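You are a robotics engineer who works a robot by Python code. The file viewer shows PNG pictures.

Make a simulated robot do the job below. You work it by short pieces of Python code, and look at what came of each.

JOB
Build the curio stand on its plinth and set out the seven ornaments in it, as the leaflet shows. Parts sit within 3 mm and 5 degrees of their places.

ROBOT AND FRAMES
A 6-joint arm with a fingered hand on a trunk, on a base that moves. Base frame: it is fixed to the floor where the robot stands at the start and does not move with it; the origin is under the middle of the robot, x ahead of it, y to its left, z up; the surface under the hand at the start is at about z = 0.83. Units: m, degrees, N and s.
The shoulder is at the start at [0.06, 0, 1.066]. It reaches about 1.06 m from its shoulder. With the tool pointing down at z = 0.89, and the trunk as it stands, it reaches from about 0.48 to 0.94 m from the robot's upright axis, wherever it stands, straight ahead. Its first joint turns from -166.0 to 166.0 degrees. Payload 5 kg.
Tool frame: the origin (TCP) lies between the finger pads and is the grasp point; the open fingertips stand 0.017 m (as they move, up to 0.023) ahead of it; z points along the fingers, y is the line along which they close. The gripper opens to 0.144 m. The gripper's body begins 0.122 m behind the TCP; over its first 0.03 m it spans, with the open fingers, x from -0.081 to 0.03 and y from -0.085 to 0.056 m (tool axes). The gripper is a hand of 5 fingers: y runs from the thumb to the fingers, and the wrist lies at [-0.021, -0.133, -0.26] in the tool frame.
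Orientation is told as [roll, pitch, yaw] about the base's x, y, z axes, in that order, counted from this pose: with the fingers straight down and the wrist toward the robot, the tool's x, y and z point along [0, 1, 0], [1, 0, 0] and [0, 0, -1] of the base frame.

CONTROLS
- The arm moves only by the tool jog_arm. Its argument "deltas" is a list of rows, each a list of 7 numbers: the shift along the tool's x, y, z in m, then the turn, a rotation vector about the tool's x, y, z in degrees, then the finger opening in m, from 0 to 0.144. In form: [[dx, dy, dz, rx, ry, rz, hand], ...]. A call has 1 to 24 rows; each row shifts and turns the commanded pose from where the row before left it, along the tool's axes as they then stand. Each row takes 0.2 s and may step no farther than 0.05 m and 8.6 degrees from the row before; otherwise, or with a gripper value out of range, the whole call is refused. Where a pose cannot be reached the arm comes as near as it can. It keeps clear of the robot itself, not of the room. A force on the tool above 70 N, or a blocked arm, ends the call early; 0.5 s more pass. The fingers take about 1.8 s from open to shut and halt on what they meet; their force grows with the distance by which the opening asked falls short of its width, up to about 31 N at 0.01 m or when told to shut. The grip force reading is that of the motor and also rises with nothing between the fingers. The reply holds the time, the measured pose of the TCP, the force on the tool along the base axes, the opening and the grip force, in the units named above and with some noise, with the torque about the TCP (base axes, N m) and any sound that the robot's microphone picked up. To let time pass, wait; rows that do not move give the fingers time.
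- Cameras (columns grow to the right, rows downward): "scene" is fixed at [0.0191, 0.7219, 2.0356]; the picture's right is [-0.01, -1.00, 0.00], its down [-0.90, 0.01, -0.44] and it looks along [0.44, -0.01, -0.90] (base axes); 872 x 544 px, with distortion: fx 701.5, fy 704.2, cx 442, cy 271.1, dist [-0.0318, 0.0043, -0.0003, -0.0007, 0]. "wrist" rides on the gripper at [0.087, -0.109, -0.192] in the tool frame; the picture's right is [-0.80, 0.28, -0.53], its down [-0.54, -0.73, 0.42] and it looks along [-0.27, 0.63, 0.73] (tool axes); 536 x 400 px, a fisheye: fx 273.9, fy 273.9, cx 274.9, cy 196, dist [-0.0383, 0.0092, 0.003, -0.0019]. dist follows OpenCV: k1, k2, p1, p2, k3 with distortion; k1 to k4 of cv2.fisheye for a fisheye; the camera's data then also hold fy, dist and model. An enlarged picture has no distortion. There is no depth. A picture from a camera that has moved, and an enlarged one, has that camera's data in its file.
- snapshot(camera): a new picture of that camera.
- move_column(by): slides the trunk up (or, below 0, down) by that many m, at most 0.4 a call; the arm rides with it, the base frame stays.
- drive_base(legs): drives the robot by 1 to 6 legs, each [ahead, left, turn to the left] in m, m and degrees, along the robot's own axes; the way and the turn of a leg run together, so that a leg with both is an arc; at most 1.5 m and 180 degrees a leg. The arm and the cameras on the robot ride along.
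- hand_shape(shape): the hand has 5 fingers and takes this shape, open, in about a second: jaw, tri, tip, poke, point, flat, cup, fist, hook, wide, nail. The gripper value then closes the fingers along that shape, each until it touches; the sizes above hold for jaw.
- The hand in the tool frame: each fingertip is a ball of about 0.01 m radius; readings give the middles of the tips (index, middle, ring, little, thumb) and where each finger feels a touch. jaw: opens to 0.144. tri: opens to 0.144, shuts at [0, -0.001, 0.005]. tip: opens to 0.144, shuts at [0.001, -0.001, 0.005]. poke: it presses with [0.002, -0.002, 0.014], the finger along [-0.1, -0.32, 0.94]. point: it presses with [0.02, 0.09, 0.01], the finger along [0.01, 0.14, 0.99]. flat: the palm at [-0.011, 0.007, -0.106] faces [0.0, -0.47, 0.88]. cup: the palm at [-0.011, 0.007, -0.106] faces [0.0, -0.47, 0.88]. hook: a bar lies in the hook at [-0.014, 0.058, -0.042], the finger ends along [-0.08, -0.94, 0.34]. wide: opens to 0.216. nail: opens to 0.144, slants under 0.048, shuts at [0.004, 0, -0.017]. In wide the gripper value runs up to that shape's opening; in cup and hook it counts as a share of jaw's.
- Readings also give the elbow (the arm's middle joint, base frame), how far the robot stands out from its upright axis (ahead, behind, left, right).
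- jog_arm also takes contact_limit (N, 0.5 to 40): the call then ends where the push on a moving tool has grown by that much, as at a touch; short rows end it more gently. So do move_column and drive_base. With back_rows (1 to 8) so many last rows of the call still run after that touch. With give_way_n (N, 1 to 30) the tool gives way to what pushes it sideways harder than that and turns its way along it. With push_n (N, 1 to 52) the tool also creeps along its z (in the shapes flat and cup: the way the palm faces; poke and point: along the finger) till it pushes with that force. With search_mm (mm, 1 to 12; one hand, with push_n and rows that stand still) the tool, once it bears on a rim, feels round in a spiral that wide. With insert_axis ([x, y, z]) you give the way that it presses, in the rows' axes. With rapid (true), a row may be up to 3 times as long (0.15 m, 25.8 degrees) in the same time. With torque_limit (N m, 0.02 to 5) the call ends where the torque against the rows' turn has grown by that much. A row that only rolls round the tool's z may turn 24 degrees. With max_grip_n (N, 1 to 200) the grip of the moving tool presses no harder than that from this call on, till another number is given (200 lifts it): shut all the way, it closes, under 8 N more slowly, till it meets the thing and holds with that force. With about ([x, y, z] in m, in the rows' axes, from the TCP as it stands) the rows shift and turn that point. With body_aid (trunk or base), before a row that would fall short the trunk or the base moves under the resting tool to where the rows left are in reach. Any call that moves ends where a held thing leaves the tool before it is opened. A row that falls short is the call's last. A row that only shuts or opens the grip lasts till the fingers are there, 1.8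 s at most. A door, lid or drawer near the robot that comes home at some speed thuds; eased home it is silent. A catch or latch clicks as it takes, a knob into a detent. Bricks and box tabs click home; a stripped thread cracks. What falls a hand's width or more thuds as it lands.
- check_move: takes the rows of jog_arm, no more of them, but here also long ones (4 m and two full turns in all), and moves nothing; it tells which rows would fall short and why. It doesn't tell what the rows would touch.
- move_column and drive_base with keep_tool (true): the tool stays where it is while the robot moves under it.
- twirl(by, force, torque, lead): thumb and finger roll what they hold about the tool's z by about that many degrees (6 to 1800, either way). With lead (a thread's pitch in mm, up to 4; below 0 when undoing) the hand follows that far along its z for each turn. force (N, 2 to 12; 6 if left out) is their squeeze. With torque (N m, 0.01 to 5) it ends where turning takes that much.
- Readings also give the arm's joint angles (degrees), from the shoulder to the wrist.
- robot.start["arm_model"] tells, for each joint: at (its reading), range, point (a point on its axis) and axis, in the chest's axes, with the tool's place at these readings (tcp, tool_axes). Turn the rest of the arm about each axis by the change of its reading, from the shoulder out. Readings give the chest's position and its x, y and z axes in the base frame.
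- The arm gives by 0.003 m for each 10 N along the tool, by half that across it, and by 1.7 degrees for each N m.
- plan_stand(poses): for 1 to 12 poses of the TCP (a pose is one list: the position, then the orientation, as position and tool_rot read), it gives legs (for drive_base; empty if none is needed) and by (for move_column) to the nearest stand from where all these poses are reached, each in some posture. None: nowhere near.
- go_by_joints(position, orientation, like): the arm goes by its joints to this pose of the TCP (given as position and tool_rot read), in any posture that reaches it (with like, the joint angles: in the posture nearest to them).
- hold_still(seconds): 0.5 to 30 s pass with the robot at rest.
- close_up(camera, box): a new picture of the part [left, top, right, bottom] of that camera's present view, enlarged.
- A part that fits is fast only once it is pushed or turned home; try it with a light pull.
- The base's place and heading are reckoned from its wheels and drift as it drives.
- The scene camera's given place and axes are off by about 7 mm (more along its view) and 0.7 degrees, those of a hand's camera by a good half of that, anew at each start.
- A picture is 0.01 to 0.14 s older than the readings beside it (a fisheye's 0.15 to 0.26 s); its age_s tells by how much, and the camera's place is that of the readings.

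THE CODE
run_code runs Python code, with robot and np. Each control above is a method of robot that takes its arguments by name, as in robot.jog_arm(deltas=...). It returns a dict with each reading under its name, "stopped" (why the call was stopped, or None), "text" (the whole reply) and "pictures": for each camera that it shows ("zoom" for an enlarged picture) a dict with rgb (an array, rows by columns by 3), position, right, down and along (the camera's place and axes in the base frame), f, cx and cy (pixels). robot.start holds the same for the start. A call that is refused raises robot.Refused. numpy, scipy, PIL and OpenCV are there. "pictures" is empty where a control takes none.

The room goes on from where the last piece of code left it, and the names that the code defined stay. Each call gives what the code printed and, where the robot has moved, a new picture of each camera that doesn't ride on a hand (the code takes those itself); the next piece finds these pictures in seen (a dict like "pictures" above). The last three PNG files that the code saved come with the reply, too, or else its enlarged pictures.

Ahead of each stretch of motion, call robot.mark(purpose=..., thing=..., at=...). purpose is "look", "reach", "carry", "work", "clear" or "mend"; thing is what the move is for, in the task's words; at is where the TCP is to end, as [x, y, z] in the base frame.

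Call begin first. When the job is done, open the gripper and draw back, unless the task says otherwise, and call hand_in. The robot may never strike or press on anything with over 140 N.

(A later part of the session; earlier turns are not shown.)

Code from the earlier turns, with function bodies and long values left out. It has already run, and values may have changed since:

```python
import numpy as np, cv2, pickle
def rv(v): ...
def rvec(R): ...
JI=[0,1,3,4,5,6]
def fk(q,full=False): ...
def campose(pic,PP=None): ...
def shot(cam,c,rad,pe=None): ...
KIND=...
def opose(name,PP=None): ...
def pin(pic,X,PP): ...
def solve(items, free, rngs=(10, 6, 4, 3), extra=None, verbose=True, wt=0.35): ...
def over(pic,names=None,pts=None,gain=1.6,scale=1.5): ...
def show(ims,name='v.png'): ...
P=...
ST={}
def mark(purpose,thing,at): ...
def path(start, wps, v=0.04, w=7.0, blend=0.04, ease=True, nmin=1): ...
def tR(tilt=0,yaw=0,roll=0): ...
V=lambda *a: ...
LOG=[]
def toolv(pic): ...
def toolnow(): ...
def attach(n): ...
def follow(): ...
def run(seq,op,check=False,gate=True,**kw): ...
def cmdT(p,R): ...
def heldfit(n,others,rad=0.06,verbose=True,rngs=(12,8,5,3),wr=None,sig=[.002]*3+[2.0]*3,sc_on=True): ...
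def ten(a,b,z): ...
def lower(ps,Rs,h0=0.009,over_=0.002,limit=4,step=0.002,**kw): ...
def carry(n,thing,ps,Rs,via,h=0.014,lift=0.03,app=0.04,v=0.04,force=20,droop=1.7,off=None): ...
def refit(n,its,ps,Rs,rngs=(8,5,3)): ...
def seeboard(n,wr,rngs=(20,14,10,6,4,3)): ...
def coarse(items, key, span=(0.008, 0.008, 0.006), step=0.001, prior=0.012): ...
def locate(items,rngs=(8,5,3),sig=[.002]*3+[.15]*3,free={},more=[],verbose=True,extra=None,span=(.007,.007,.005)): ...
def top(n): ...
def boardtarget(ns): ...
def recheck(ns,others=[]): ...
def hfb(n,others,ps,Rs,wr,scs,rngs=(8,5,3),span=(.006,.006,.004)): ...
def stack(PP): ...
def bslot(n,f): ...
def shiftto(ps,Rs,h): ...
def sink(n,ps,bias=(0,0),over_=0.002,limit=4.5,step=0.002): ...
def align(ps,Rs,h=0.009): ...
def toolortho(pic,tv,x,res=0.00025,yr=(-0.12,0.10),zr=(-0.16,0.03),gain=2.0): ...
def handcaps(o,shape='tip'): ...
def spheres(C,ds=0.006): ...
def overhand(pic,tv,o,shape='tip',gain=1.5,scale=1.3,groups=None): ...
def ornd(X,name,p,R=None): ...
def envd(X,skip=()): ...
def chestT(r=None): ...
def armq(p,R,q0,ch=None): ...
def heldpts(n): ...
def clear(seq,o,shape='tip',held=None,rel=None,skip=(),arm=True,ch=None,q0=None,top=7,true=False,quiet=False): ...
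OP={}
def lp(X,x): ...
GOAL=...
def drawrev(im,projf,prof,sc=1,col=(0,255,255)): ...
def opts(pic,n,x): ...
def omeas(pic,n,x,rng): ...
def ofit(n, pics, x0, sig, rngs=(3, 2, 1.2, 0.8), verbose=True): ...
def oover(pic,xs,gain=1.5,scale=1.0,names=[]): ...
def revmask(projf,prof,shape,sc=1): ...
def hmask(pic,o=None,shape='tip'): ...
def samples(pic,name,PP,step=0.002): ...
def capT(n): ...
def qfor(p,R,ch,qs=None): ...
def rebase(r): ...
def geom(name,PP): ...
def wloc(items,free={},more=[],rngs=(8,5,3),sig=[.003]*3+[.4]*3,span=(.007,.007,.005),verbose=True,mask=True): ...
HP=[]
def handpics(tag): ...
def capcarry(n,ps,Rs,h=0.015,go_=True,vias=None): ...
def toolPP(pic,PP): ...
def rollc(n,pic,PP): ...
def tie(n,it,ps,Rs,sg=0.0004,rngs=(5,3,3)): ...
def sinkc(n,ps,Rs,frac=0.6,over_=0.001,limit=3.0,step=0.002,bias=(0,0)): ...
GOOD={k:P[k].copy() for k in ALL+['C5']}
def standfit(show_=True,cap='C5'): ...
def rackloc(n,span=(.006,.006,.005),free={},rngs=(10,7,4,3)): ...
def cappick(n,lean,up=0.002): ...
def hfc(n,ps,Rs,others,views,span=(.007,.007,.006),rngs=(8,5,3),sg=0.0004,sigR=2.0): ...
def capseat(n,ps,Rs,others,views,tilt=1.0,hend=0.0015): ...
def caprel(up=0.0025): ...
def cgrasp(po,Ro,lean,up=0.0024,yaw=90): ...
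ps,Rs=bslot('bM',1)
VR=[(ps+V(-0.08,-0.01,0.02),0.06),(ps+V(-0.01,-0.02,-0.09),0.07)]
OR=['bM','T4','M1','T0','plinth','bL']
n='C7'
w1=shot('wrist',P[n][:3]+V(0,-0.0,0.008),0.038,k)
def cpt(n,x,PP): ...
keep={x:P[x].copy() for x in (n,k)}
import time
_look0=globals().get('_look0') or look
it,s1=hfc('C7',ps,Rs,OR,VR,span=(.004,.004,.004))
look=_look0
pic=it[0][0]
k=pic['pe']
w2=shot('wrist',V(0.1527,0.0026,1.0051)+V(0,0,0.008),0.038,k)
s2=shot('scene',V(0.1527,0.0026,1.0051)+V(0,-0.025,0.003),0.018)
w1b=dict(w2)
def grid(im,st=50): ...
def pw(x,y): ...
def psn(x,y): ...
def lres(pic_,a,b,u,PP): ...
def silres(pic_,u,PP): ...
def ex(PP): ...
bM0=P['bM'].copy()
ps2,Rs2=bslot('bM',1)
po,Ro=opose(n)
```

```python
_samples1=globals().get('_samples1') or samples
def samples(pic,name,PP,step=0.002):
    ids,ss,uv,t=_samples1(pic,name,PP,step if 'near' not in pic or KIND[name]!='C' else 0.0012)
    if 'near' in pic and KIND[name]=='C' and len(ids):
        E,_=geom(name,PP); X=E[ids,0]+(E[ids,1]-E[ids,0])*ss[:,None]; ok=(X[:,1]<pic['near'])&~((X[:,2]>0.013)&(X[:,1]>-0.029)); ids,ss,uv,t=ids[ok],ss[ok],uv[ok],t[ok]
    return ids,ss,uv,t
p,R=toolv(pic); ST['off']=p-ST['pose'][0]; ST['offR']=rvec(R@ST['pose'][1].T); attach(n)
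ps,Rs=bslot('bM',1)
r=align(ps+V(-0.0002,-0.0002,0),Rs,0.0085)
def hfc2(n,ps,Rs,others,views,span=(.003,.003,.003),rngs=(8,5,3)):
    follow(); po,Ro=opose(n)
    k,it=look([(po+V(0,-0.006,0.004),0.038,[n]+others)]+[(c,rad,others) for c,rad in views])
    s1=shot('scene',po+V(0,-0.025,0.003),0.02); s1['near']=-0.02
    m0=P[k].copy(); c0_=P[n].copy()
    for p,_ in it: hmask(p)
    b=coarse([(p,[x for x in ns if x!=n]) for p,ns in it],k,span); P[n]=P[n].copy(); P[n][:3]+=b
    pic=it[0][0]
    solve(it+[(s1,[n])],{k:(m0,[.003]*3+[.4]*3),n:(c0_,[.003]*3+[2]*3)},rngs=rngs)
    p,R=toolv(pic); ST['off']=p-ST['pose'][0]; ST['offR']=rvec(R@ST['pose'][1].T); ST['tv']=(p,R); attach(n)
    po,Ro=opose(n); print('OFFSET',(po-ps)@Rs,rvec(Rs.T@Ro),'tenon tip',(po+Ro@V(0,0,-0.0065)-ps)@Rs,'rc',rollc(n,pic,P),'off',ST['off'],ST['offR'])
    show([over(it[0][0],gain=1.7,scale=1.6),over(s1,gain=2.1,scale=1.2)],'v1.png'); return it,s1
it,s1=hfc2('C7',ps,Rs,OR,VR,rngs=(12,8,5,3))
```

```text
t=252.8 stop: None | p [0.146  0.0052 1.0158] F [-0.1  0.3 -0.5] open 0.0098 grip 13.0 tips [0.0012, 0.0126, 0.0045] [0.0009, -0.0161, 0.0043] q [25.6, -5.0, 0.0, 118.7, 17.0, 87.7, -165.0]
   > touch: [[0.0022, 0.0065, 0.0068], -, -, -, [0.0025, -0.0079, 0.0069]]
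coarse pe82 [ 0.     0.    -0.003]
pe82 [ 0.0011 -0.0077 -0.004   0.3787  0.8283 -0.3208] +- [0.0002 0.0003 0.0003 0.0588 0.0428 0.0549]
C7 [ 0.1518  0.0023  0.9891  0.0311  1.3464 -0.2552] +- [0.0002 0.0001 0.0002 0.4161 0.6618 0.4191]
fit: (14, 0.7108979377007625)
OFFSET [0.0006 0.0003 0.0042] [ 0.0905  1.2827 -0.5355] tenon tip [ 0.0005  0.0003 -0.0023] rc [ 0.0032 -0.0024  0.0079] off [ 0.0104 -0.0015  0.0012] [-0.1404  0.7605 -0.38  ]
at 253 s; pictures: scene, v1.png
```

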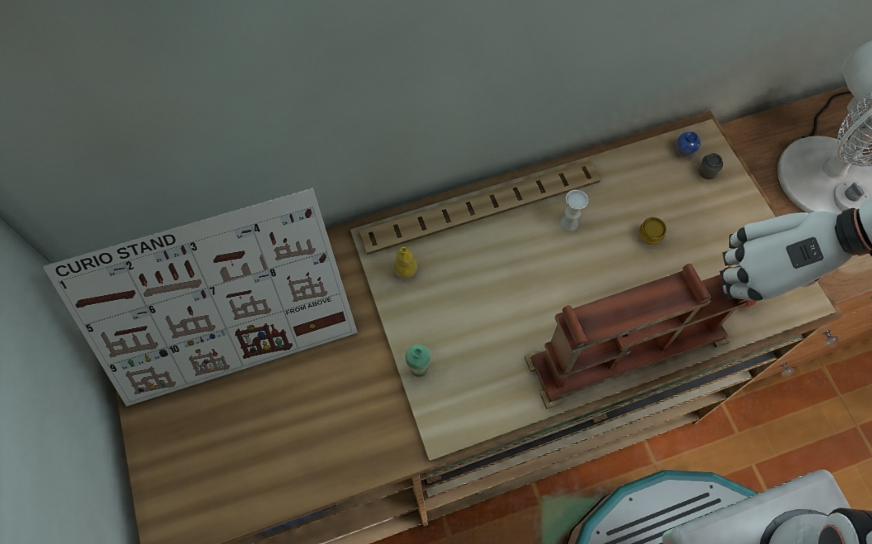

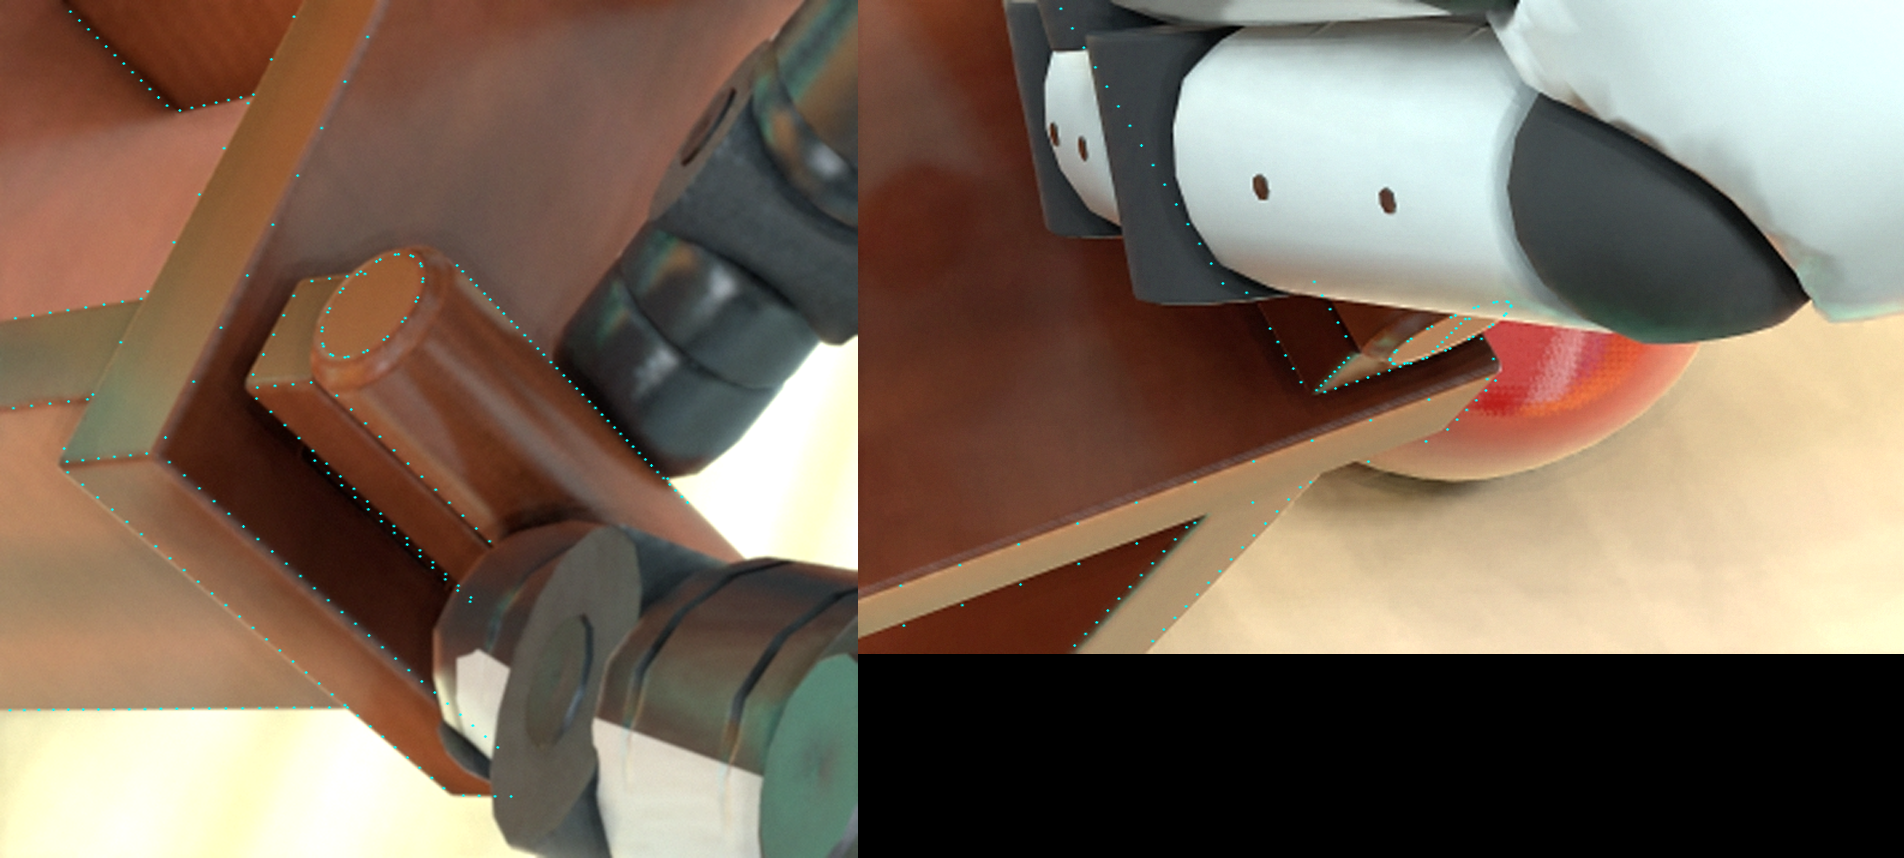

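```python
p,R=ST['pose']; mark('carry','scroll cap',toolnow()[0]+V(0,0,-0.0035))
r=run([(p+V(-0.0004,-0.0002,-0.0018),R),(p+V(-0.0004,-0.0002,-0.0034),R),(p+V(-0.0004,-0.0002,-0.0034),R)],0.0,contact_limit=2.5)
it,s1=hfc2('C7',ps,Rs,OR,VR,rngs=(8,5,3))
```

```text
t=254.3 stop: None | p [0.1467 0.0058 1.0118] F [ 0.2 -0.5  0.4] open 0.0108 grip 13.1 tips [0.0012, 0.0126, 0.0045] [0.0009, -0.0161, 0.0043] q [25.5, -4.8, 0.0, 119.0, 17.4, 87.1, -165.0]
   > touch: [[0.002, 0.0064, 0.007], -, -, -, [0.0025, -0.0081, 0.0069]]
coarse pe83 [ 0.001 -0.001  0.001]
pe83 [ 0.0004 -0.0073 -0.0041  0.283   0.4466 -0.103 ] +- [0.0002 0.0003 0.0003 0.0584 0.0408 0.0512]
C7 [ 0.1519  0.0012  0.9866 -0.1011  2.2113  0.973 ] +- [0.0002 0.0001 0.0003 0.4801 0.5792 0.3905]
fit: (14, 0.6595224290582972)
OFFSET [ 0.0007 -0.0008  0.0018] [-0.0403  2.1473  0.693 ] tenon tip [ 0.0004 -0.0008 -0.0047] rc [ 0.0039 -0.0035  0.0061] off [ 0.01   -0.0012  0.0007] [-0.2522  0.3869 -0.112 ]
at 254 s; pictures: scene, v1.png
```

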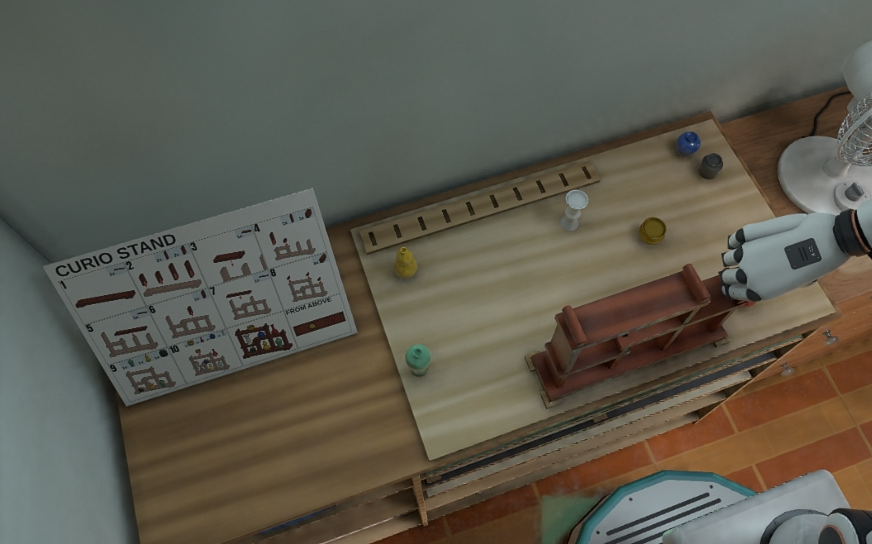

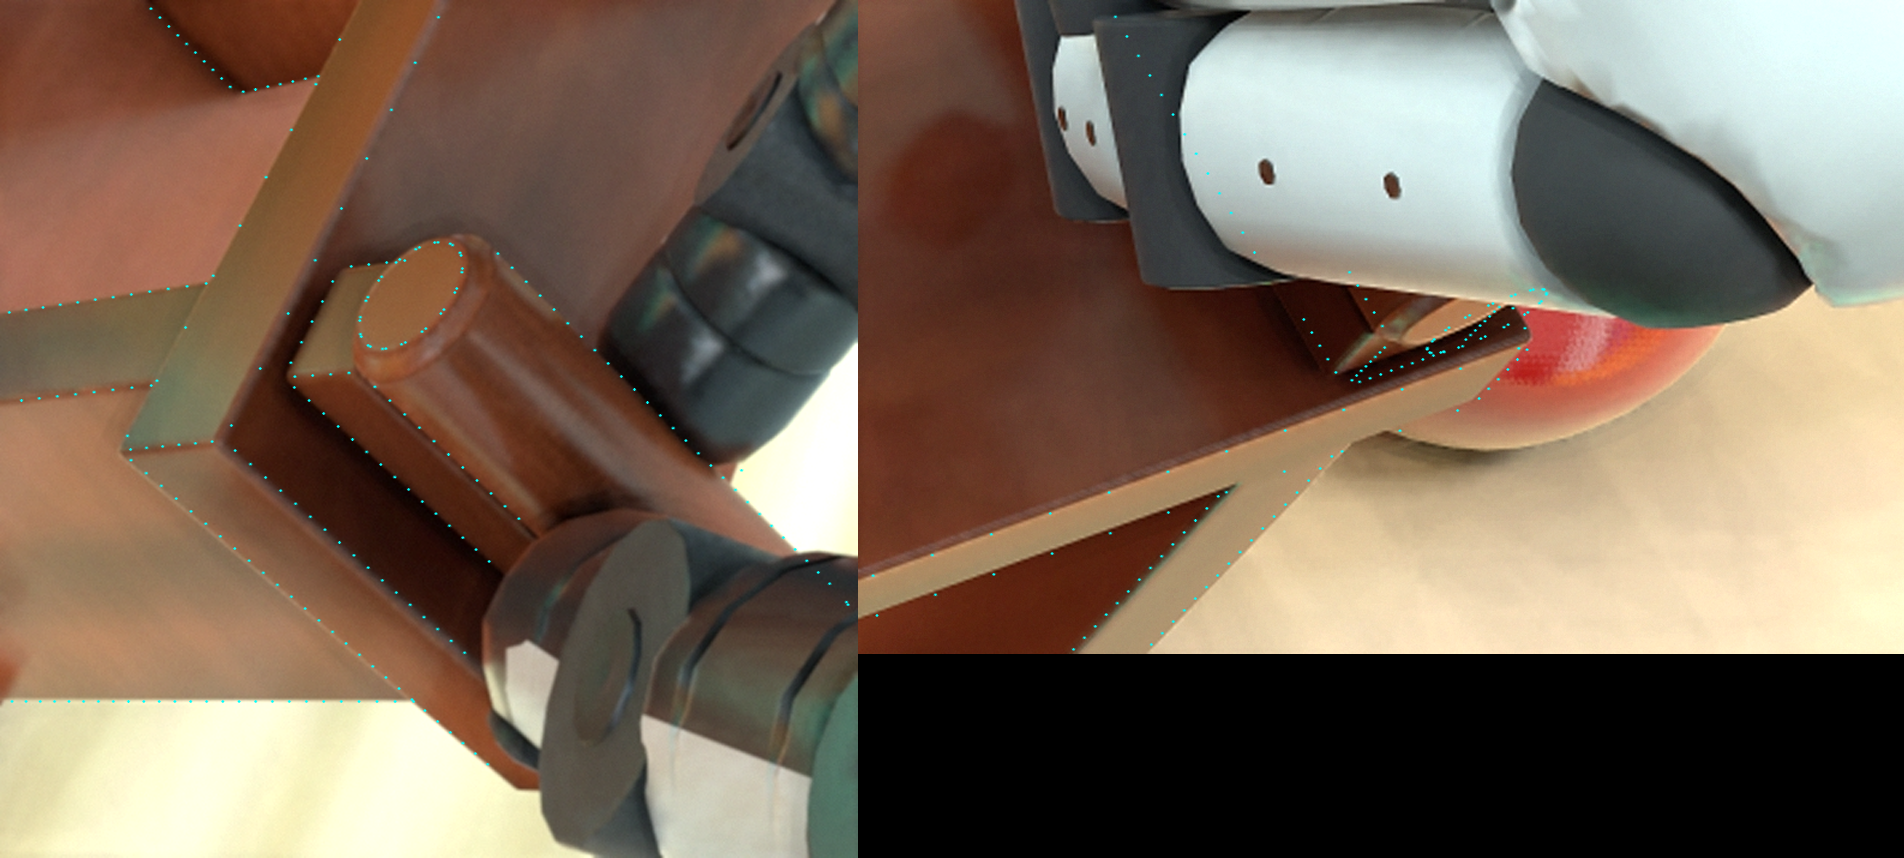

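```python
handpics('cap7')
p,R=ST['pose']; mark('clear','scroll cap',toolnow()[0]+V(0,0,0.045))
seq=[(p,R)]+path((p,R),[(p+V(0.004,0,0.045),R)],v=0.025); seq.append(seq[-1]); ST['held']=None
r=run(seq,0.026)
P['C7']=np.r_[ps,rvec(Rs)]; GOOD['C7']=P['C7'].copy()
s1=shot('scene',ps+V(0,-0.01,0.005),0.04)
it=wloc([(ps+V(0,-0.01,0),0.045,['C7']+OR)]+[(c,rad,OR) for c,rad in VR],free={'C7':(None,[.001,.001,.001,1,2,2])},more=[(hmask(s1),['C7'])],span=(.003,.003,.004))
print(P['C7']-GOOD['C7']); handpics('o26'); s1.pop('hand')
show([over(it[0][0],gain=1.6,scale=1.4),over(s1,gain=1.6,scale=1.1)],'v1.png')
h=HP[-1]; show([grid(overhand(h['w'],h['tv'],0.026,gain=2.0,scale=2.0,groups=['thumb','index']))],'v2.png'); show([grid(overhand(h['s'],h['tv'],0.026,gain=1.8,scale=1.8,groups=['thumb','index']))],'v3.png')
```

```text
t=256.5 stop: None | p [0.1494 0.0054 1.0559] F [1.4 0.9 1. ] open 0.0267 grip 0.1 tips [0.0008, 0.0234, 0.0067] [-0.0008, -0.0243, 0.0033] q [26.0, -6.6, 0.0, 114.3, 13.5, 93.7, -163.6]
coarse pe84 [ 0.001 -0.001 -0.001]
pe84 [ 0.0009 -0.007  -0.0049  0.1538  0.2765 -0.079 ] +- [0.0003 0.0003 0.0003 0.0575 0.0428 0.0502]
C7 [ 0.1515  0.0026  0.9851 -0.0982  0.152   0.5228] +- [0.0001 0.0001 0.0001 0.2628 0.5057 0.1632]
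fit: (15, 0.7686733013566318)
tool seen [0.1533 0.0022 1.0515] seen-cmd [ 0.0103 -0.0016 -0.0011] [-0.3291  0.2346 -0.0691] read-cmd [0.0064 0.0016 0.0033]
[ 0.0003  0.0006  0.0003 -0.0422  0.0883  0.2418]
at 257 s; pictures: scene, v1.png, v2.png, v3.png
```

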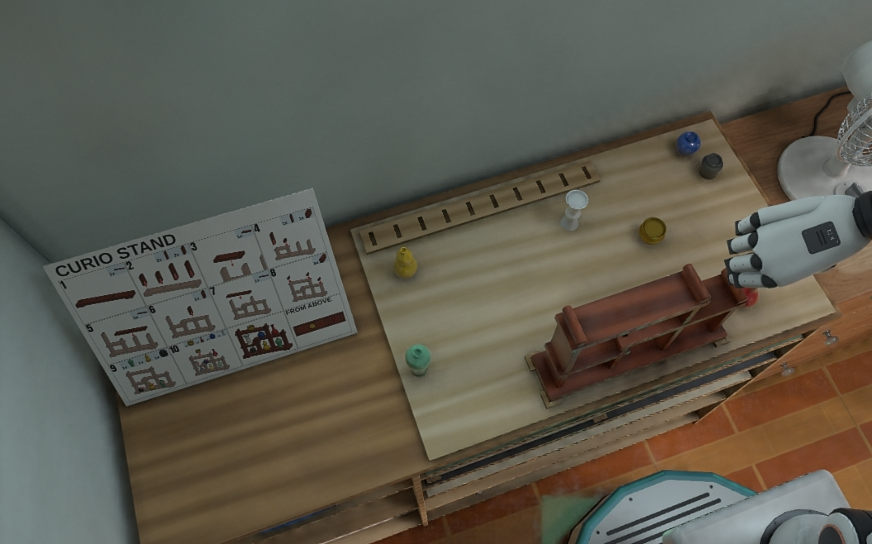

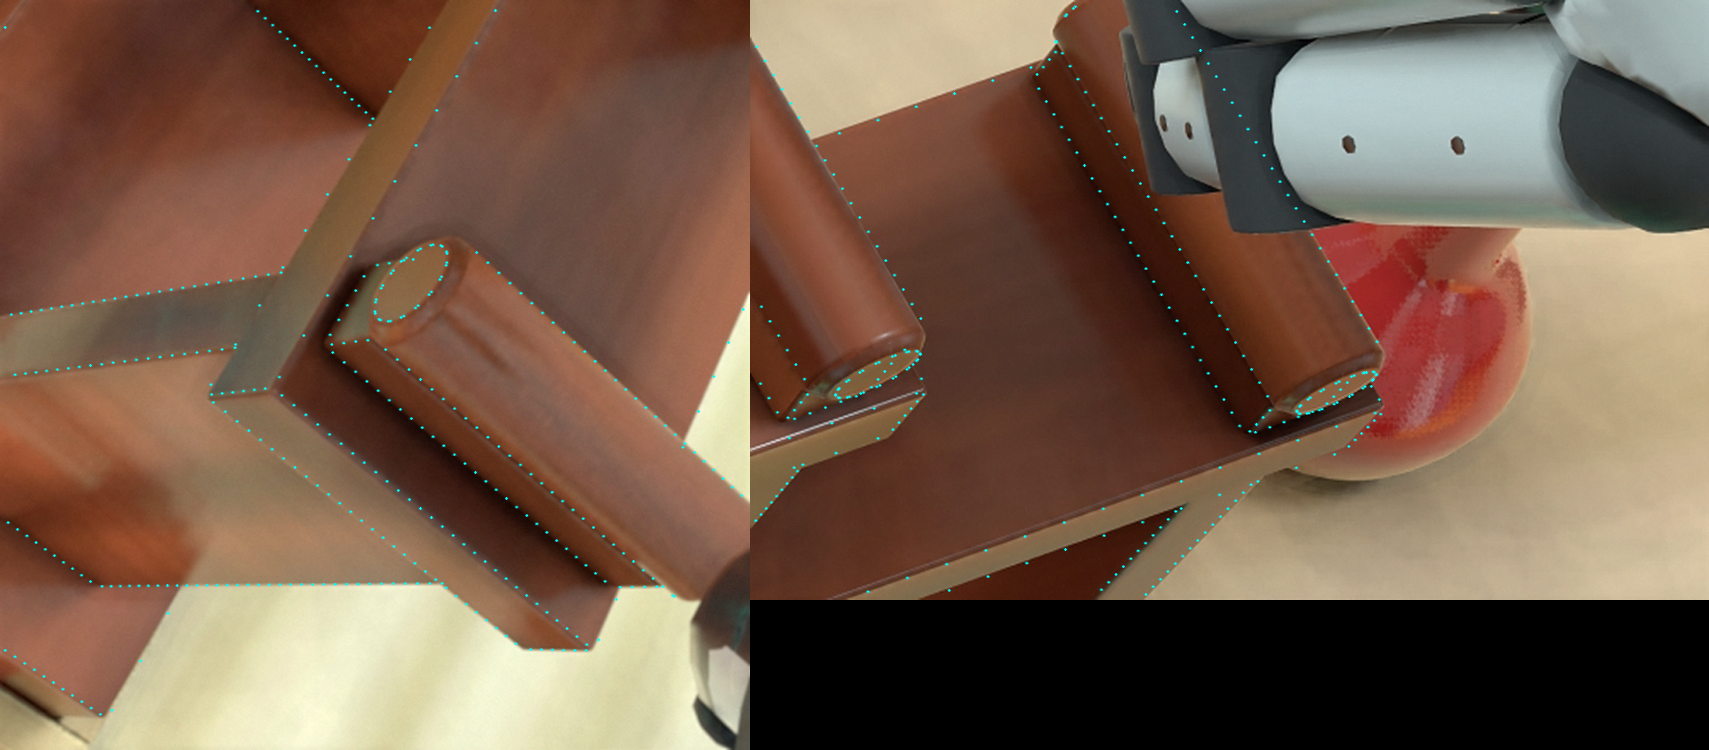

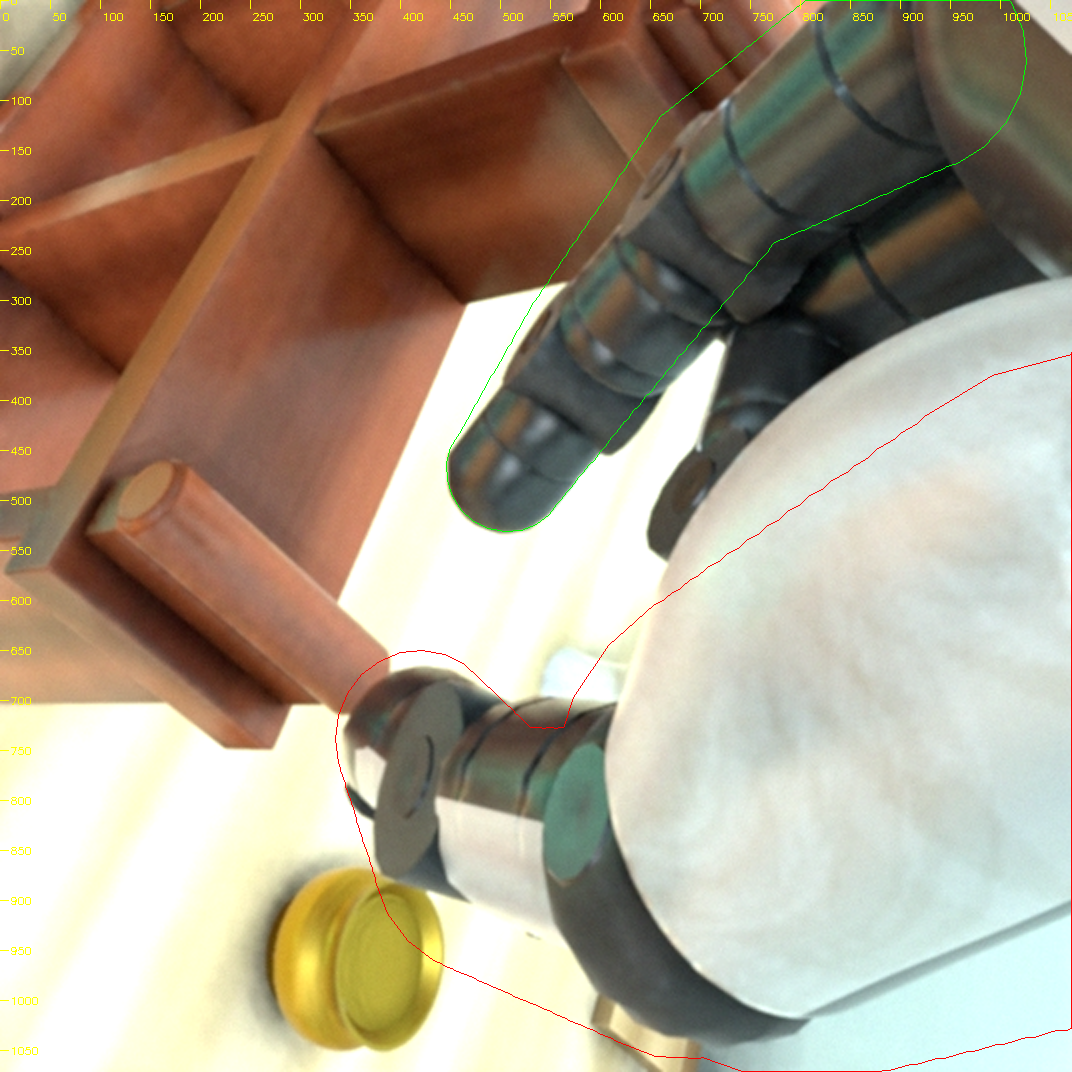

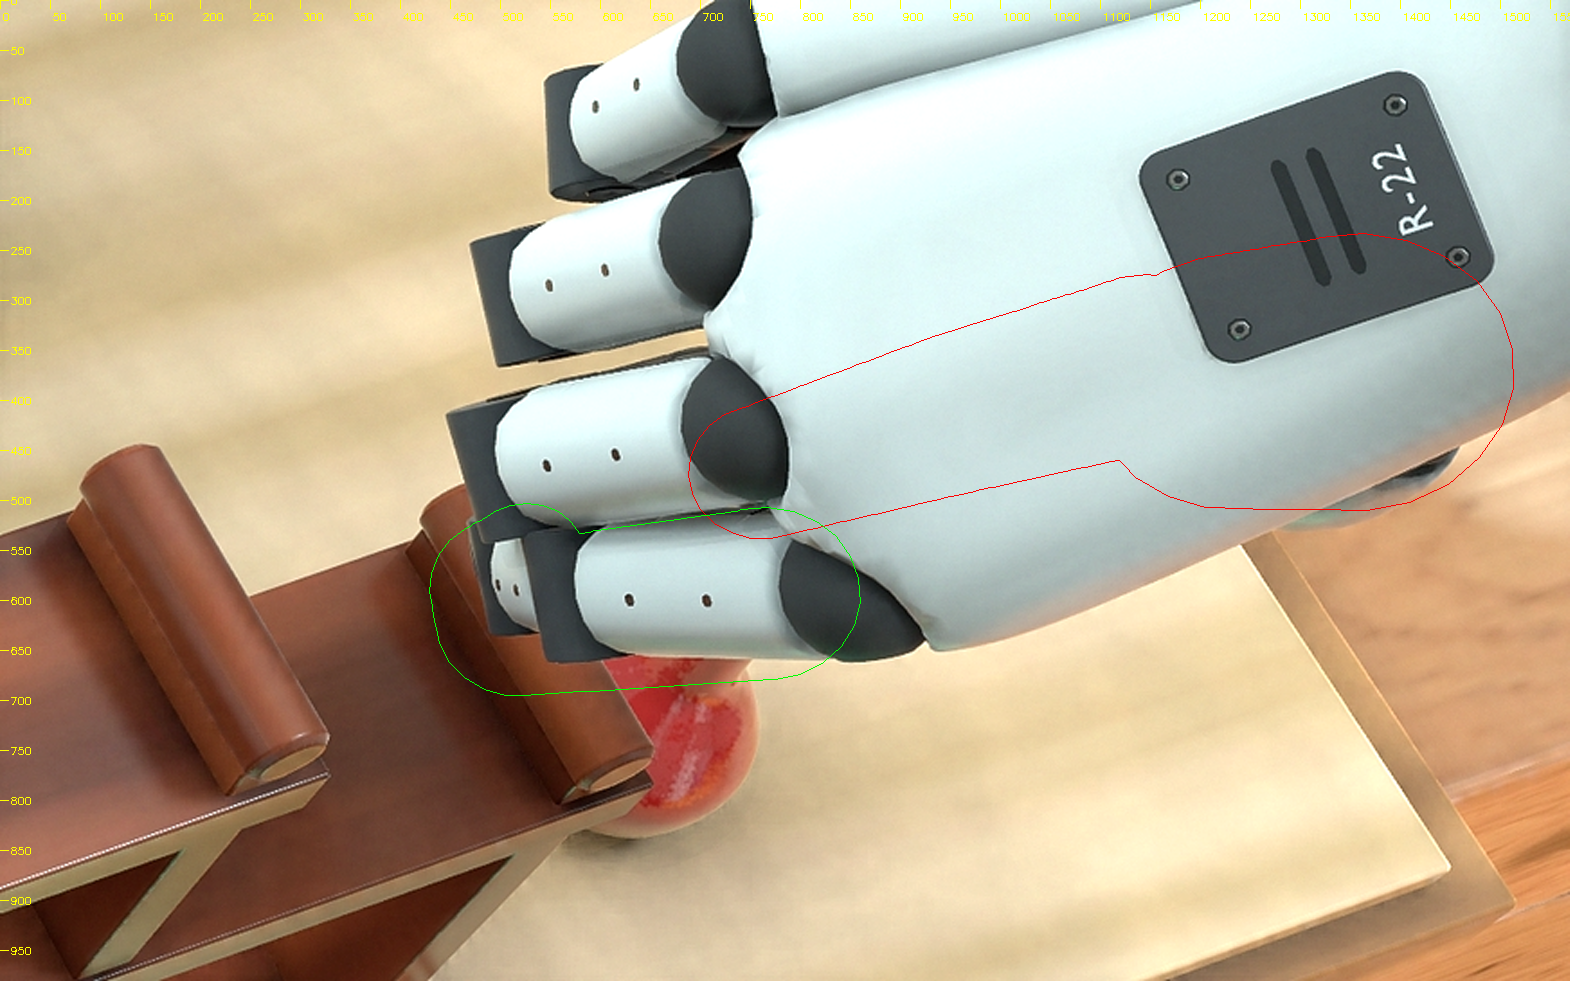

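```python
h=HP[-1]; tp,tRm=h['tv']
def rayT(pic,u,tv):
    pc,Rc=campose(pic); d=Rc@V((u[0]-pic['cx'])/pic['f'],(u[1]-pic['cy'])/pic['f'],1); d/=np.linalg.norm(d)
    return (pc-tv[0])@tv[1], d@tv[1]
def tri(a,b):
    (p1,d1),(p2,d2)=a,b; A=np.stack([d1,-d2],1); t=np.linalg.lstsq(A,p2-p1,rcond=None)[0]; X1=p1+t[0]*d1; X2=p2+t[1]*d2; return (X1+X2)/2*1000,np.linalg.norm(X1-X2)*1000
W=lambda x,y: rayT(h['w'],V(x,y)/2-0.25,h['tv']); S=lambda x,y: rayT(h['s'],V(x,y)/1.8-0.22,h['tv'])
print('scene dir',S(572,661)[1],'wrist dir',W(662,176)[1])
for nm,w_,s_ in [('PIP',(662,176),(600,661)),('DIP',(540,335),(545,634))]:
    for dx in (-20,0,20): print(nm,dx,*tri(W(*w_),S(s_[0]+dx,s_[1])))
for nm,w_ in [('DIP',(540,335)),('PIP',(662,176)),('thIP',(418,778)),('thMCP',(575,810))]:
    p_,d_=W(*w_); print(nm,[np.round((p_+d_*(x-p_[0])/d_[0])*1000,1).tolist() for x in (0.009,0.011,0.013,0.015,0.017,0.02)])
for nm,s_ in [('PIPdors',(533,596)),('DIPdors',(481,578)),('MCPcap',(850,600)),('midPIP',(465,475))]:
    p_,d_=S(*s_); print(nm,[np.round((p_+d_*(z-p_[2])/d_[2])*1000,1).tolist() for z in (-0.01,-0.02,-0.04,-0.06,-0.09,-0.1)])
print(h['r']['fingertips'])
```

```text
scene dir [ 0.0839 -0.4936  0.8656] wrist dir [-0.33    0.6825  0.6522]
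PIP -20 [ 14.954   49.0648 -44.792 ] 0.7787354329626903
PIP 0 [ 15.9686  46.8855 -46.8665] 0.7074119485628091
PIP 20 [ 16.9798  44.7137 -48.9339] 0.6363349790582713
DIP -20 [ 10.3446  37.5383 -11.1781] 1.0767297577669943
DIP 0 [ 11.3966  35.5141 -13.7264] 0.9447511315323751
DIP 20 [ 12.4441  33.4984 -16.2638] 0.8133344035358915
DIP [[9.0, 38.9, -9.3], [11.0, 35.3, -13.9], [13.0, 31.7, -18.4], [15.0, 28.1, -23.0], [17.0, 24.5, -27.6], [20.0, 19.1, -34.4]]
PIP [[9.0, 60.5, -33.8], [11.0, 56.4, -37.7], [13.0, 52.2, -41.7], [15.0, 48.1, -45.6], [17.0, 43.9, -49.6], [20.0, 37.7, -55.5]]
thIP [[9.0, -39.1, -20.1], [11.0, -40.8, -24.4], [13.0, -42.4, -28.7], [15.0, -44.1, -33.0], [17.0, -45.7, -37.3], [20.0, -48.2, -43.8]]
thMCP [[9.0, -48.8, -58.7], [11.0, -50.2, -62.0], [13.0, -51.6, -65.4], [15.0, -53.0, -68.7], [17.0, -54.4, -72.0], [20.0, -56.5, -77.0]]
PIPdors [[5.2, 33.1, -10.0], [4.4, 38.8, -20.0], [2.7, 50.1, -40.0], [1.0, 61.5, -60.0], [-1.5, 78.5, -90.0], [-2.3, 84.2, -100.0]]
DIPdors [[-0.9, 40.9, -10.0], [-1.6, 46.5, -20.0], [-3.2, 57.7, -40.0], [-4.8, 69.0, -60.0], [-7.1, 85.8, -90.0], [-7.9, 91.4, -100.0]]
MCPcap [[25.4, -22.6, -10.0], [24.4, -16.3, -20.0], [22.3, -3.9, -40.0], [20.2, 8.6, -60.0], [17.1, 27.3, -90.0], [16.0, 33.5, -100.0]]
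midPIP [[-18.6, 36.6, -10.0], [-19.2, 42.3, -20.0], [-20.5, 53.6, -40.0], [-21.7, 64.9, -60.0], [-23.5, 81.8, -90.0], [-24.1, 87.4, -100.0]]
[[0.0008, 0.0234, 0.0067], [-0.0118, -0.0048, -0.067], [-0.0344, -0.0101, -0.0784], [-0.052, -0.0118, -0.0871], [-0.0008, -0.0243, 0.0033]]
at 257 s; pictures: none, as the robot has not moved
```

```python
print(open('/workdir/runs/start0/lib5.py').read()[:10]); 
import inspect
def hR(phi,psi=0,roll=0):
    # fingers pitched phi below the horizontal, pointing psi to the left of +v; thumb on the left, camera on top
    return rv([0,0,psi])@rv([0,roll,0])@tR(0,-90,90-phi)
print(hR(40))
pl,Rpl=opose('plinth'); GT={n:pl+Rpl@V(*GOAL[n])/1000 for n in GOAL}; print(GT,OP)
LO=np.array([-164,-84,2,-164,-164,-172.]);HI=np.array([164,118,147,164,164,172.])
def ikc(p,R,ch):
    best=None
    for s in ([0,20,100,0,60,40],[0,20,110,-50,60,80],[0,20,110,50,60,-20],[20,50,60,-60,50,100],[-20,50,60,-90,40,120]):
        q,e,pts=armq(p,R,np.array(s,float),ch)
        if e<0.001 and q[4]>0: return q,e
        if best is None or e<best[1]: best=(q,e)
    return best
GH={'black':0.024,'gourd':0.045,'green':0.03,'white':0.055,'blue':0.028,'red':0.07,'gold':0.018}
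c0,Rc0=chestT()
def table(ch,phi=42,psis={}):
    out=[]
    for n in GH:
        q,e=ikc(OP[n]+V(0,0,GH[n]),hR(phi,psis.get(n,0)),ch); q2,e2=ikc(GT[n]+V(0,-0.02,GH[n]),hR(phi,{'white':25,'red':20,'blue':-20}.get(n,0)),ch)
        print('  %6s pick %s e%.0f   place %s e%.0f'%(n,np.round(q).astype(int).tolist(),e*1000,np.round(q2).astype(int).tolist(),e2*1000))
for bu,bv,bz in [(0.1065,-0.48,1.044),(0.0,-0.56,1.10),(-0.1,-0.56,1.10),(0.1,-0.58,1.10)]:
    print(bu,bv,bz); table((V(bu,bv,bz),Rc0))
```

```text
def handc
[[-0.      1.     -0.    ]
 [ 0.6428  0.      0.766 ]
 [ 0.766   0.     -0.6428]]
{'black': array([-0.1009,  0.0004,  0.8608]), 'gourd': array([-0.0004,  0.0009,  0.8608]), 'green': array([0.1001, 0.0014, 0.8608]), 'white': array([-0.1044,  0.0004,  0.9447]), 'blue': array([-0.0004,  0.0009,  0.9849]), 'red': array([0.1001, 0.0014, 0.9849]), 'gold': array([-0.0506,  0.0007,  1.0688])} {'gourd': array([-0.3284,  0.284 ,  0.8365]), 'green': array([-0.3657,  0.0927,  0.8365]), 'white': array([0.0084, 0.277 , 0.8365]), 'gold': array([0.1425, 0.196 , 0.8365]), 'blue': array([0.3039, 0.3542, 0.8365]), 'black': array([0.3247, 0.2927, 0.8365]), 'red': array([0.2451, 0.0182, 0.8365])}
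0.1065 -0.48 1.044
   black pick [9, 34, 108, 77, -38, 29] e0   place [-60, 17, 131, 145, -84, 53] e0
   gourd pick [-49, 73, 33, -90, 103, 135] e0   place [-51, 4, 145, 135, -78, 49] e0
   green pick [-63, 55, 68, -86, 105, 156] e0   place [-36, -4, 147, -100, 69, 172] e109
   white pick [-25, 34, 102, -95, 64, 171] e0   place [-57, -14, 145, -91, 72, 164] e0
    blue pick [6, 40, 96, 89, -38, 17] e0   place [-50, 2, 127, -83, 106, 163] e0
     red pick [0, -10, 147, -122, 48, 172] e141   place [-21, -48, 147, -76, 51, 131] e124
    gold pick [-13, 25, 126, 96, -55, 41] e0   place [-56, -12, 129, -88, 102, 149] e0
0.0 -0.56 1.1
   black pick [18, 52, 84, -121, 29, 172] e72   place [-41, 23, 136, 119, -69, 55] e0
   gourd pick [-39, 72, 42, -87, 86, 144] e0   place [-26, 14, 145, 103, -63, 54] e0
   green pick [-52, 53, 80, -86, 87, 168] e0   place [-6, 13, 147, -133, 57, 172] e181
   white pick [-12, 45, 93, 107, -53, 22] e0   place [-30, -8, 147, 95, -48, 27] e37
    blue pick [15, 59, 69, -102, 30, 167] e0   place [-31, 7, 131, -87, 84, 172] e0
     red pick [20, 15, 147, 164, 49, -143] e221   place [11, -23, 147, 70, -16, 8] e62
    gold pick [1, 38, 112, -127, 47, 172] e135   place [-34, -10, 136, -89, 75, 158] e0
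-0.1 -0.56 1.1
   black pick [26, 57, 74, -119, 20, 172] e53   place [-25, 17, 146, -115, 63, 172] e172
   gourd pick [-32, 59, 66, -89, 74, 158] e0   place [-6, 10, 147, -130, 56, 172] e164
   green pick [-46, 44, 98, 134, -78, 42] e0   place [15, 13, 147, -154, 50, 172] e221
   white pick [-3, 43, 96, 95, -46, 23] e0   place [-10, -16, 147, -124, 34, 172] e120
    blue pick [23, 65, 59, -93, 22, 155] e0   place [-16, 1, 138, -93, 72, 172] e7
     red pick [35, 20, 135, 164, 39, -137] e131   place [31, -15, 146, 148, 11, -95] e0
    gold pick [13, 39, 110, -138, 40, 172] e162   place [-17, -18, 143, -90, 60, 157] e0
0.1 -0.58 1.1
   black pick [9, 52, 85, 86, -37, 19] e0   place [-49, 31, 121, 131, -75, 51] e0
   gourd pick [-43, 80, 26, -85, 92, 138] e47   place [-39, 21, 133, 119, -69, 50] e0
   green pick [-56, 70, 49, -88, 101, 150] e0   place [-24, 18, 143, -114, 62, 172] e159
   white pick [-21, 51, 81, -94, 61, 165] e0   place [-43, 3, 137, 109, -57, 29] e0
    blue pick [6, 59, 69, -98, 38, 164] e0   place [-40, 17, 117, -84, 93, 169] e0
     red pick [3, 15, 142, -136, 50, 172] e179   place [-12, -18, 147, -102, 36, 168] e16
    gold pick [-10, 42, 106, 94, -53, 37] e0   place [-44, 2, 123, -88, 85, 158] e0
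at 257 s; pictures: none, as the robot has not moved
```

```python
def ikf(p,R,ch,seed=None):
    best=None
    for s in ([seed] if seed is not None else [])+[[0,30,110,80,-55,30],[-30,40,100,110,-60,40],[20,30,120,30,-50,10]]:
        q,e,pts=armq(p,R,np.array(s,float),ch)
        if e<0.001 and q[4]<0: return q,e
        if best is None or e<best[1]: best=(q,max(e,0.002))
    return best
def okq(q,e): return e<0.001 and q[2]<=143 and q[2]>=22 and q[4]<=-18 and abs(q[3])<=152 and q[1]>-20
t0=time.time()
PS={'white':25,'red':20,'blue':-20}
for bz in (1.17,):
  for bv in (-0.56,-0.62,-0.68):
    for bu in (-0.3,-0.2,-0.1,0.0,0.1,0.2):
        ch=(V(bu,bv,bz),Rc0); s=''
        for n in GH:
            ys=[psi for psi in (-45,-30,-15,0,15,30,45) if okq(*ikf(OP[n]+V(0,0,GH[n]),hR(40,psi),ch))]
            a=[ikf(GT[n]+V(0,dv,GH[n]),hR(40 if n not in('red','gold') else 52,PS.get(n,0)),ch) for dv in ((-0.065,-0.01) if n not in('red','gold') else (0,))]
            s+=' | %s %s %s'%(n[:3],('%d..%d'%(ys[0],ys[-1]) if ys else '--'),'ok' if all(okq(*x) for x in a) else 'NO%d'%a[0][0][2])
        print(bu,bv,bz,s)
print(time.time()-t0)
```

```text
-0.3 -0.56 1.17  | bla -- NO147 | gou -30..45 NO146 | gre -30..45 ok | whi -45..45 NO147 | blu -- NO146 | red -45..45 NO120 | gol -45..45 ok
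-0.2 -0.56 1.17  | bla -30..30 NO147 | gou -15..45 NO147 | gre -15..45 NO145 | whi -45..45 NO147 | blu -- NO147 | red -45..45 NO132 | gol -45..45 ok
-0.1 -0.56 1.17  | bla -30..45 NO147 | gou -15..45 NO147 | gre -15..45 NO147 | whi -30..45 NO147 | blu -15..30 NO146 | red -45..45 NO141 | gol -45..45 ok
0.0 -0.56 1.17  | bla -45..45 ok | gou 0..45 NO147 | gre 0..45 NO147 | whi -30..45 NO147 | blu -30..45 ok | red -45..45 NO146 | gol -45..45 ok
0.1 -0.56 1.17  | bla -45..45 ok | gou 15..45 ok | gre 0..45 NO147 | whi -15..45 NO146 | blu -30..45 ok | red -45..45 NO145 | gol -30..45 ok
0.2 -0.56 1.17  | bla -30..45 ok | gou 45..45 ok | gre 15..45 ok | whi -15..45 ok | blu -30..45 NO113 | red -45..0 ok | gol -30..45 NO107
-0.3 -0.62 1.17  | bla -- NO143 | gou -15..45 ok | gre -30..45 ok | whi -30..45 NO147 | blu -- ok | red -45..45 NO112 | gol -45..45 ok
-0.2 -0.62 1.17  | bla -- NO144 | gou -15..45 NO144 | gre -15..45 ok | whi -30..45 NO147 | blu -- ok | red -45..45 NO124 | gol -45..45 ok
-0.1 -0.62 1.17  | bla -15..30 ok | gou 0..45 NO145 | gre -15..45 NO143 | whi -30..45 NO147 | blu -- ok | red -45..45 NO132 | gol -45..45 ok
0.0 -0.62 1.17  | bla -30..45 ok | gou 15..45 ok | gre 0..45 NO144 | whi -30..45 NO147 | blu 0..0 ok | red -45..45 ok | gol -45..45 ok
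0.1 -0.62 1.17  | bla -30..45 ok | gou 30..45 ok | gre 15..45 ok | whi -15..45 ok | blu -15..45 ok | red -45..45 ok | gol -30..45 ok
0.2 -0.62 1.17  | bla -30..45 ok | gou -- ok | gre 30..45 ok | whi 0..45 ok | blu -15..15 NO105 | red -45..45 ok | gol -30..45 ok
-0.3 -0.68 1.17  | bla -- ok | gou 0..30 ok | gre -30..45 ok | whi -15..45 ok | blu -- ok | red -45..45 NO103 | gol -30..30 ok
-0.2 -0.68 1.17  | bla -- ok | gou 0..30 ok | gre -15..45 ok | whi -15..45 NO144 | blu -- ok | red -45..45 NO115 | gol -30..45 ok
-0.1 -0.68 1.17  | bla -- ok | gou 15..30 ok | gre -15..45 ok | whi -15..15 NO145 | blu -- ok | red -45..45 NO122 | gol -30..45 ok
0.0 -0.68 1.17  | bla 0..0 ok | gou 30..45 ok | gre 0..45 ok | whi -15..30 ok | blu -- ok | red -45..45 ok | gol -30..45 ok
0.1 -0.68 1.17  | bla -15..45 ok | gou -- ok | gre 15..45 ok | whi 0..30 ok | blu 15..15 ok | red -45..45 ok | gol -30..45 ok
0.2 -0.68 1.17  | bla -15..15 ok | gou -- ok | gre 30..45 ok | whi 15..30 ok | blu 15..15 NO96 | red -45..45 ok | gol -15..45 ok
32.761274576187134
at 257 s; pictures: none, as the robot has not moved
```

```python
CH=(V(0.1,-0.62,1.17),Rc0)
for n in GH:
    print(n,'pick',[(psi,np.round(ikf(OP[n]+V(0,0,GH[n]),hR(40,psi),CH)[0]).astype(int).tolist()) for psi in {'gourd':(30,45),'green':(15,30,45)}.get(n,(-20,0,20))])
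    print('    place',[np.round(ikf(GT[n]+V(0,dv,GH[n]),hR(40 if n not in('red','gold') else 52,PS.get(n,0)),CH)[0]).astype(int).tolist() for dv in (-0.065,-0.01)])
```

```text
black pick [(-20, [2, 74, 54, 118, -60, 15]), (0, [8, 65, 72, 83, -37, 23]), (20, [16, 63, 76, 29, -22, 51])]
    place [[-50, 42, 119, 126, -74, 62], [-45, 44, 112, 123, -73, 56]]
gourd pick [(30, [-36, 81, 37, 121, -52, -4]), (45, [-32, 73, 53, 97, -31, 0])]
    place [[-40, 33, 132, 112, -69, 65], [-35, 36, 125, 110, -68, 59]]
green pick [(15, [-53, 70, 62, 132, -76, 29]), (30, [-50, 61, 79, 109, -59, 31]), (45, [-45, 56, 90, 82, -46, 37])]
    place [[-25, 33, 140, 92, -67, 74], [-22, 36, 132, 91, -64, 67]]
white pick [(-20, [-23, 81, 35, 144, -90, 21]), (0, [-20, 64, 69, 116, -60, 22]), (20, [-14, 57, 84, 81, -40, 29])]
    place [[-44, 15, 140, 97, -60, 49], [-38, 19, 132, 93, -56, 45]]
blue pick [(-20, [0, 91, 21, 133, -67, -2]), (0, [6, 74, 52, 102, -38, 3]), (20, [13, 71, 60, 54, -15, 24])]
    place [[-41, 25, 120, 146, -88, 53], [-37, 30, 111, 144, -87, 49]]
red pick [(-20, [-7, 37, 122, 103, -64, 56]), (0, [2, 33, 133, 66, -58, 66]), (20, [15, 32, 136, 25, -55, 75])]
    place [[-13, -8, 146, 100, -38, 3], [-11, 0, 137, 99, -36, 2]]
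gold pick [(-20, [-15, 63, 78, 123, -71, 37]), (0, [-10, 55, 95, 90, -54, 43]), (20, [-1, 51, 103, 49, -44, 57])]
    place [[-42, 8, 122, 146, -80, 20], [-37, 14, 114, 143, -78, 15]]
at 257 s; pictures: none, as the robot has not moved
```

```python
CH=(c0+V(0,-0.14,0.125),Rc0)
def fkT(q,ch):
    p,R=fk(q)[:2]; return ch[0]+ch[1]@p, ch[1]@R
qa=np.array(ST['r']['joint angles'])[JI]
print(fkT(qa,(c0,Rc0))[0],toolnow()[0])
def ograsp(n,h,phi,psi,back=0.0,yc=-0.0012,po=None):
    R=hR(phi,psi); po=OP[n] if po is None else po; fwd=V(-np.sin(np.radians(psi)),np.cos(np.radians(psi)),0)
    return po+V(0,0,h)-fwd*back-R@V(0.001,yc,0.0055),R
for psi in (0,10,15):
    g,Rg=ograsp('black',0.025,42,psi,0.003); q,e=ikf(g,Rg,CH); print(psi,np.round(q),e)
    clear([(g,Rg)],0.058,skip=('black',),q0=q,ch=CH,true=True)
g,Rg=ograsp('black',0.025,42,10,0.003)
for pre in (g+V(0.012,-0.06,0.06),g+V(0.02,-0.09,0.14)):
    qb,e=ikf(pre,Rg,CH); seq=[fkT(qa+(qb-qa)*t,CH) for t in np.linspace(0,1,21)]
    print(np.round(qb)); print(np.round(np.array([p for p,_ in seq[::2]]),3).tolist())
    clear(seq,0.03,ch=CH,true=True,arm=False)
```

```text
[0.1521 0.0057 1.058 ] [0.1533 0.0022 1.0515]
0 [  8.  63.  74.  87. -37.  19.] 9.492512891733688e-09
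CLEAR mm: arm/C7 -2@0, arm/bM 5@0, wrist/C7 11@0, thumb/mat 13@0, index/mat 14@0, wrist/bM 15@0, arm/T4 19@0 | rows 1
   q min [  8.  63.  74.  87. -37.  19.   0.] max [  7.6  63.   73.6  86.7 -37.3  18.7   0. ] end [  8.  63.  74.  87. -37.  19.   0.]
10 [ 11.  61.  77.  64. -28.  27.] 1.8334737876387242e-08
CLEAR mm: thumb/mat 13@0, index/mat 14@0, ring/mat 20@0, arm/C7 20@0, arm/bM 21@0, wrist/bM 31@0, wrist/C7 31@0 | rows 1
   q min [ 11.  61.  77.  64. -28.  27.   0.] max [ 11.4  61.3  77.2  64.2 -28.1  27.5   0. ] end [ 11.  61.  77.  64. -28.  27.   0.]
15 [ 13.  61.  78.  50. -24.  35.] 3.358358374643492e-08
CLEAR mm: thumb/mat 13@0, index/mat 14@0, ring/mat 20@0, palm/mat 36@0, arm/bM 37@0, arm/C7 38@0, arm/red 39@0 | rows 1
   q min [ 13.  61.  78.  50. -24.  35.   0.] max [ 13.4  61.   77.9  50.2 -24.2  34.8   0. ] end [ 13.  61.  78.  50. -24.  35.   0.]
[ 14.  47.  94.  56. -29.  35.]
[[0.152, -0.134, 1.183], [0.173, -0.098, 1.152], [0.19, -0.061, 1.121], [0.204, -0.021, 1.091], [0.216, 0.021, 1.061], [0.229, 0.063, 1.031], [0.244, 0.106, 1.004], [0.263, 0.146, 0.978], [0.286, 0.181, 0.956], [0.312, 0.208, 0.938], [0.339, 0.225, 0.924]]
CLEAR mm: palm/fan 25@16, ring/fan 38@16 | rows 21
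[ 15.  35. 101.  60. -24.  26.]
[[0.152, -0.134, 1.183], [0.17, -0.102, 1.157], [0.184, -0.067, 1.133], [0.197, -0.031, 1.11], [0.208, 0.007, 1.088], [0.221, 0.046, 1.068], [0.237, 0.085, 1.05], [0.258, 0.122, 1.034], [0.284, 0.154, 1.021], [0.314, 0.179, 1.011], [0.347, 0.195, 1.004]]
CLEAR mm: palm/fan -11@20, index/fan -5@20, middle/fan -4@20, ring/fan 2@20 | rows 21
at 257 s; pictures: none, as the robot has not moved
```

```python
def clearq(qs,ch,o,top=7):
    S_,G=spheres(handcaps(o)); best={}
    for i,q in enumerate(qs):
        p,R=fkT(q,ch); pts=fk(q,True)[2]@ch[1].T+ch[0]; t=np.linspace(0,1,16)[:,None]
        A=np.r_[pts[3]+t*(pts[4]-pts[3]),pts[2]+t[::4]*(pts[3]-pts[2]),pts[1]+t[::2]*(pts[2]-pts[1])]
        X=np.r_[S_[:,:3]@R.T+p,A]; rr=np.r_[S_[:,3],np.full(len(A),0.06)]; g=np.r_[G,['arm']*len(A)]
        for n_,d in envd(X).items():
            d=d-rr
            for gg in set(g[d<0.06]):
                m=d[g==gg].min()
                if (gg,n_) not in best or m<best[(gg,n_)][0]: best[(gg,n_)]=(m,i)
    L=sorted(best.items(),key=lambda x:x[1][0]); print('CLEARQ',', '.join('%s/%s %.0f@%d'%(a,b,m*1000,i) for (a,b),(m,i) in L[:top]))
g,Rg=ograsp('black',0.025,44,13,0.003)
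for pre in (g+V(0.005,-0.05,0.06),g+V(-0.02,-0.06,0.08),g+V(-0.04,-0.06,0.10)):
    qb,e=ikf(pre,Rg,CH); clearq([qa+(qb-qa)*t for t in np.linspace(0,1,21)],CH,0.03)
z=robot.close_up(camera='scene',box=[690,20,872,260])['pictures']['zoom']; z['cam']='scene'
a=np.linspace(0,6.283,60); c=V(0.56,0.12,1.12); pc=campose(z)[0]; d=(c-pc)/np.linalg.norm(c-pc); e1=np.cross(d,[0,0,1.]); e1/=np.linalg.norm(e1); e2=np.cross(d,e1)
show(over(z,[],c+0.16*(np.cos(a)[:,None]*e1+np.sin(a)[:,None]*e2),gain=1.5,scale=1.5),'v1.png')
print([ (i,L_['tag'],np.round(L_['cmd'][0],2).tolist()) for i,L_ in enumerate(LOG) if L_['cmd'][0][0]>0.14])
```

```text
CLEARQ palm/fan 27@16, ring/fan 39@16, index/black 49@20, index/fan 49@20, middle/fan 50@19, thumb/black 53@20
CLEARQ palm/fan 41@17, ring/fan 53@17, thumb/C7 55@10, index/fan 57@20, middle/fan 58@20, thumb/bM 58@11
CLEARQ palm/fan 52@17, thumb/C7 53@11
[(6, None, [0.15, -0.0, 0.97]), (7, None, [0.15, 0.0, 0.95]), (17, None, [0.24, 0.14, 0.86]), (18, None, [0.24, 0.14, 0.85]), (19, None, [0.24, 0.14, 0.87]), (82, None, [0.14, 0.0, 1.05])]
at 257 s; pictures: v1.png
```

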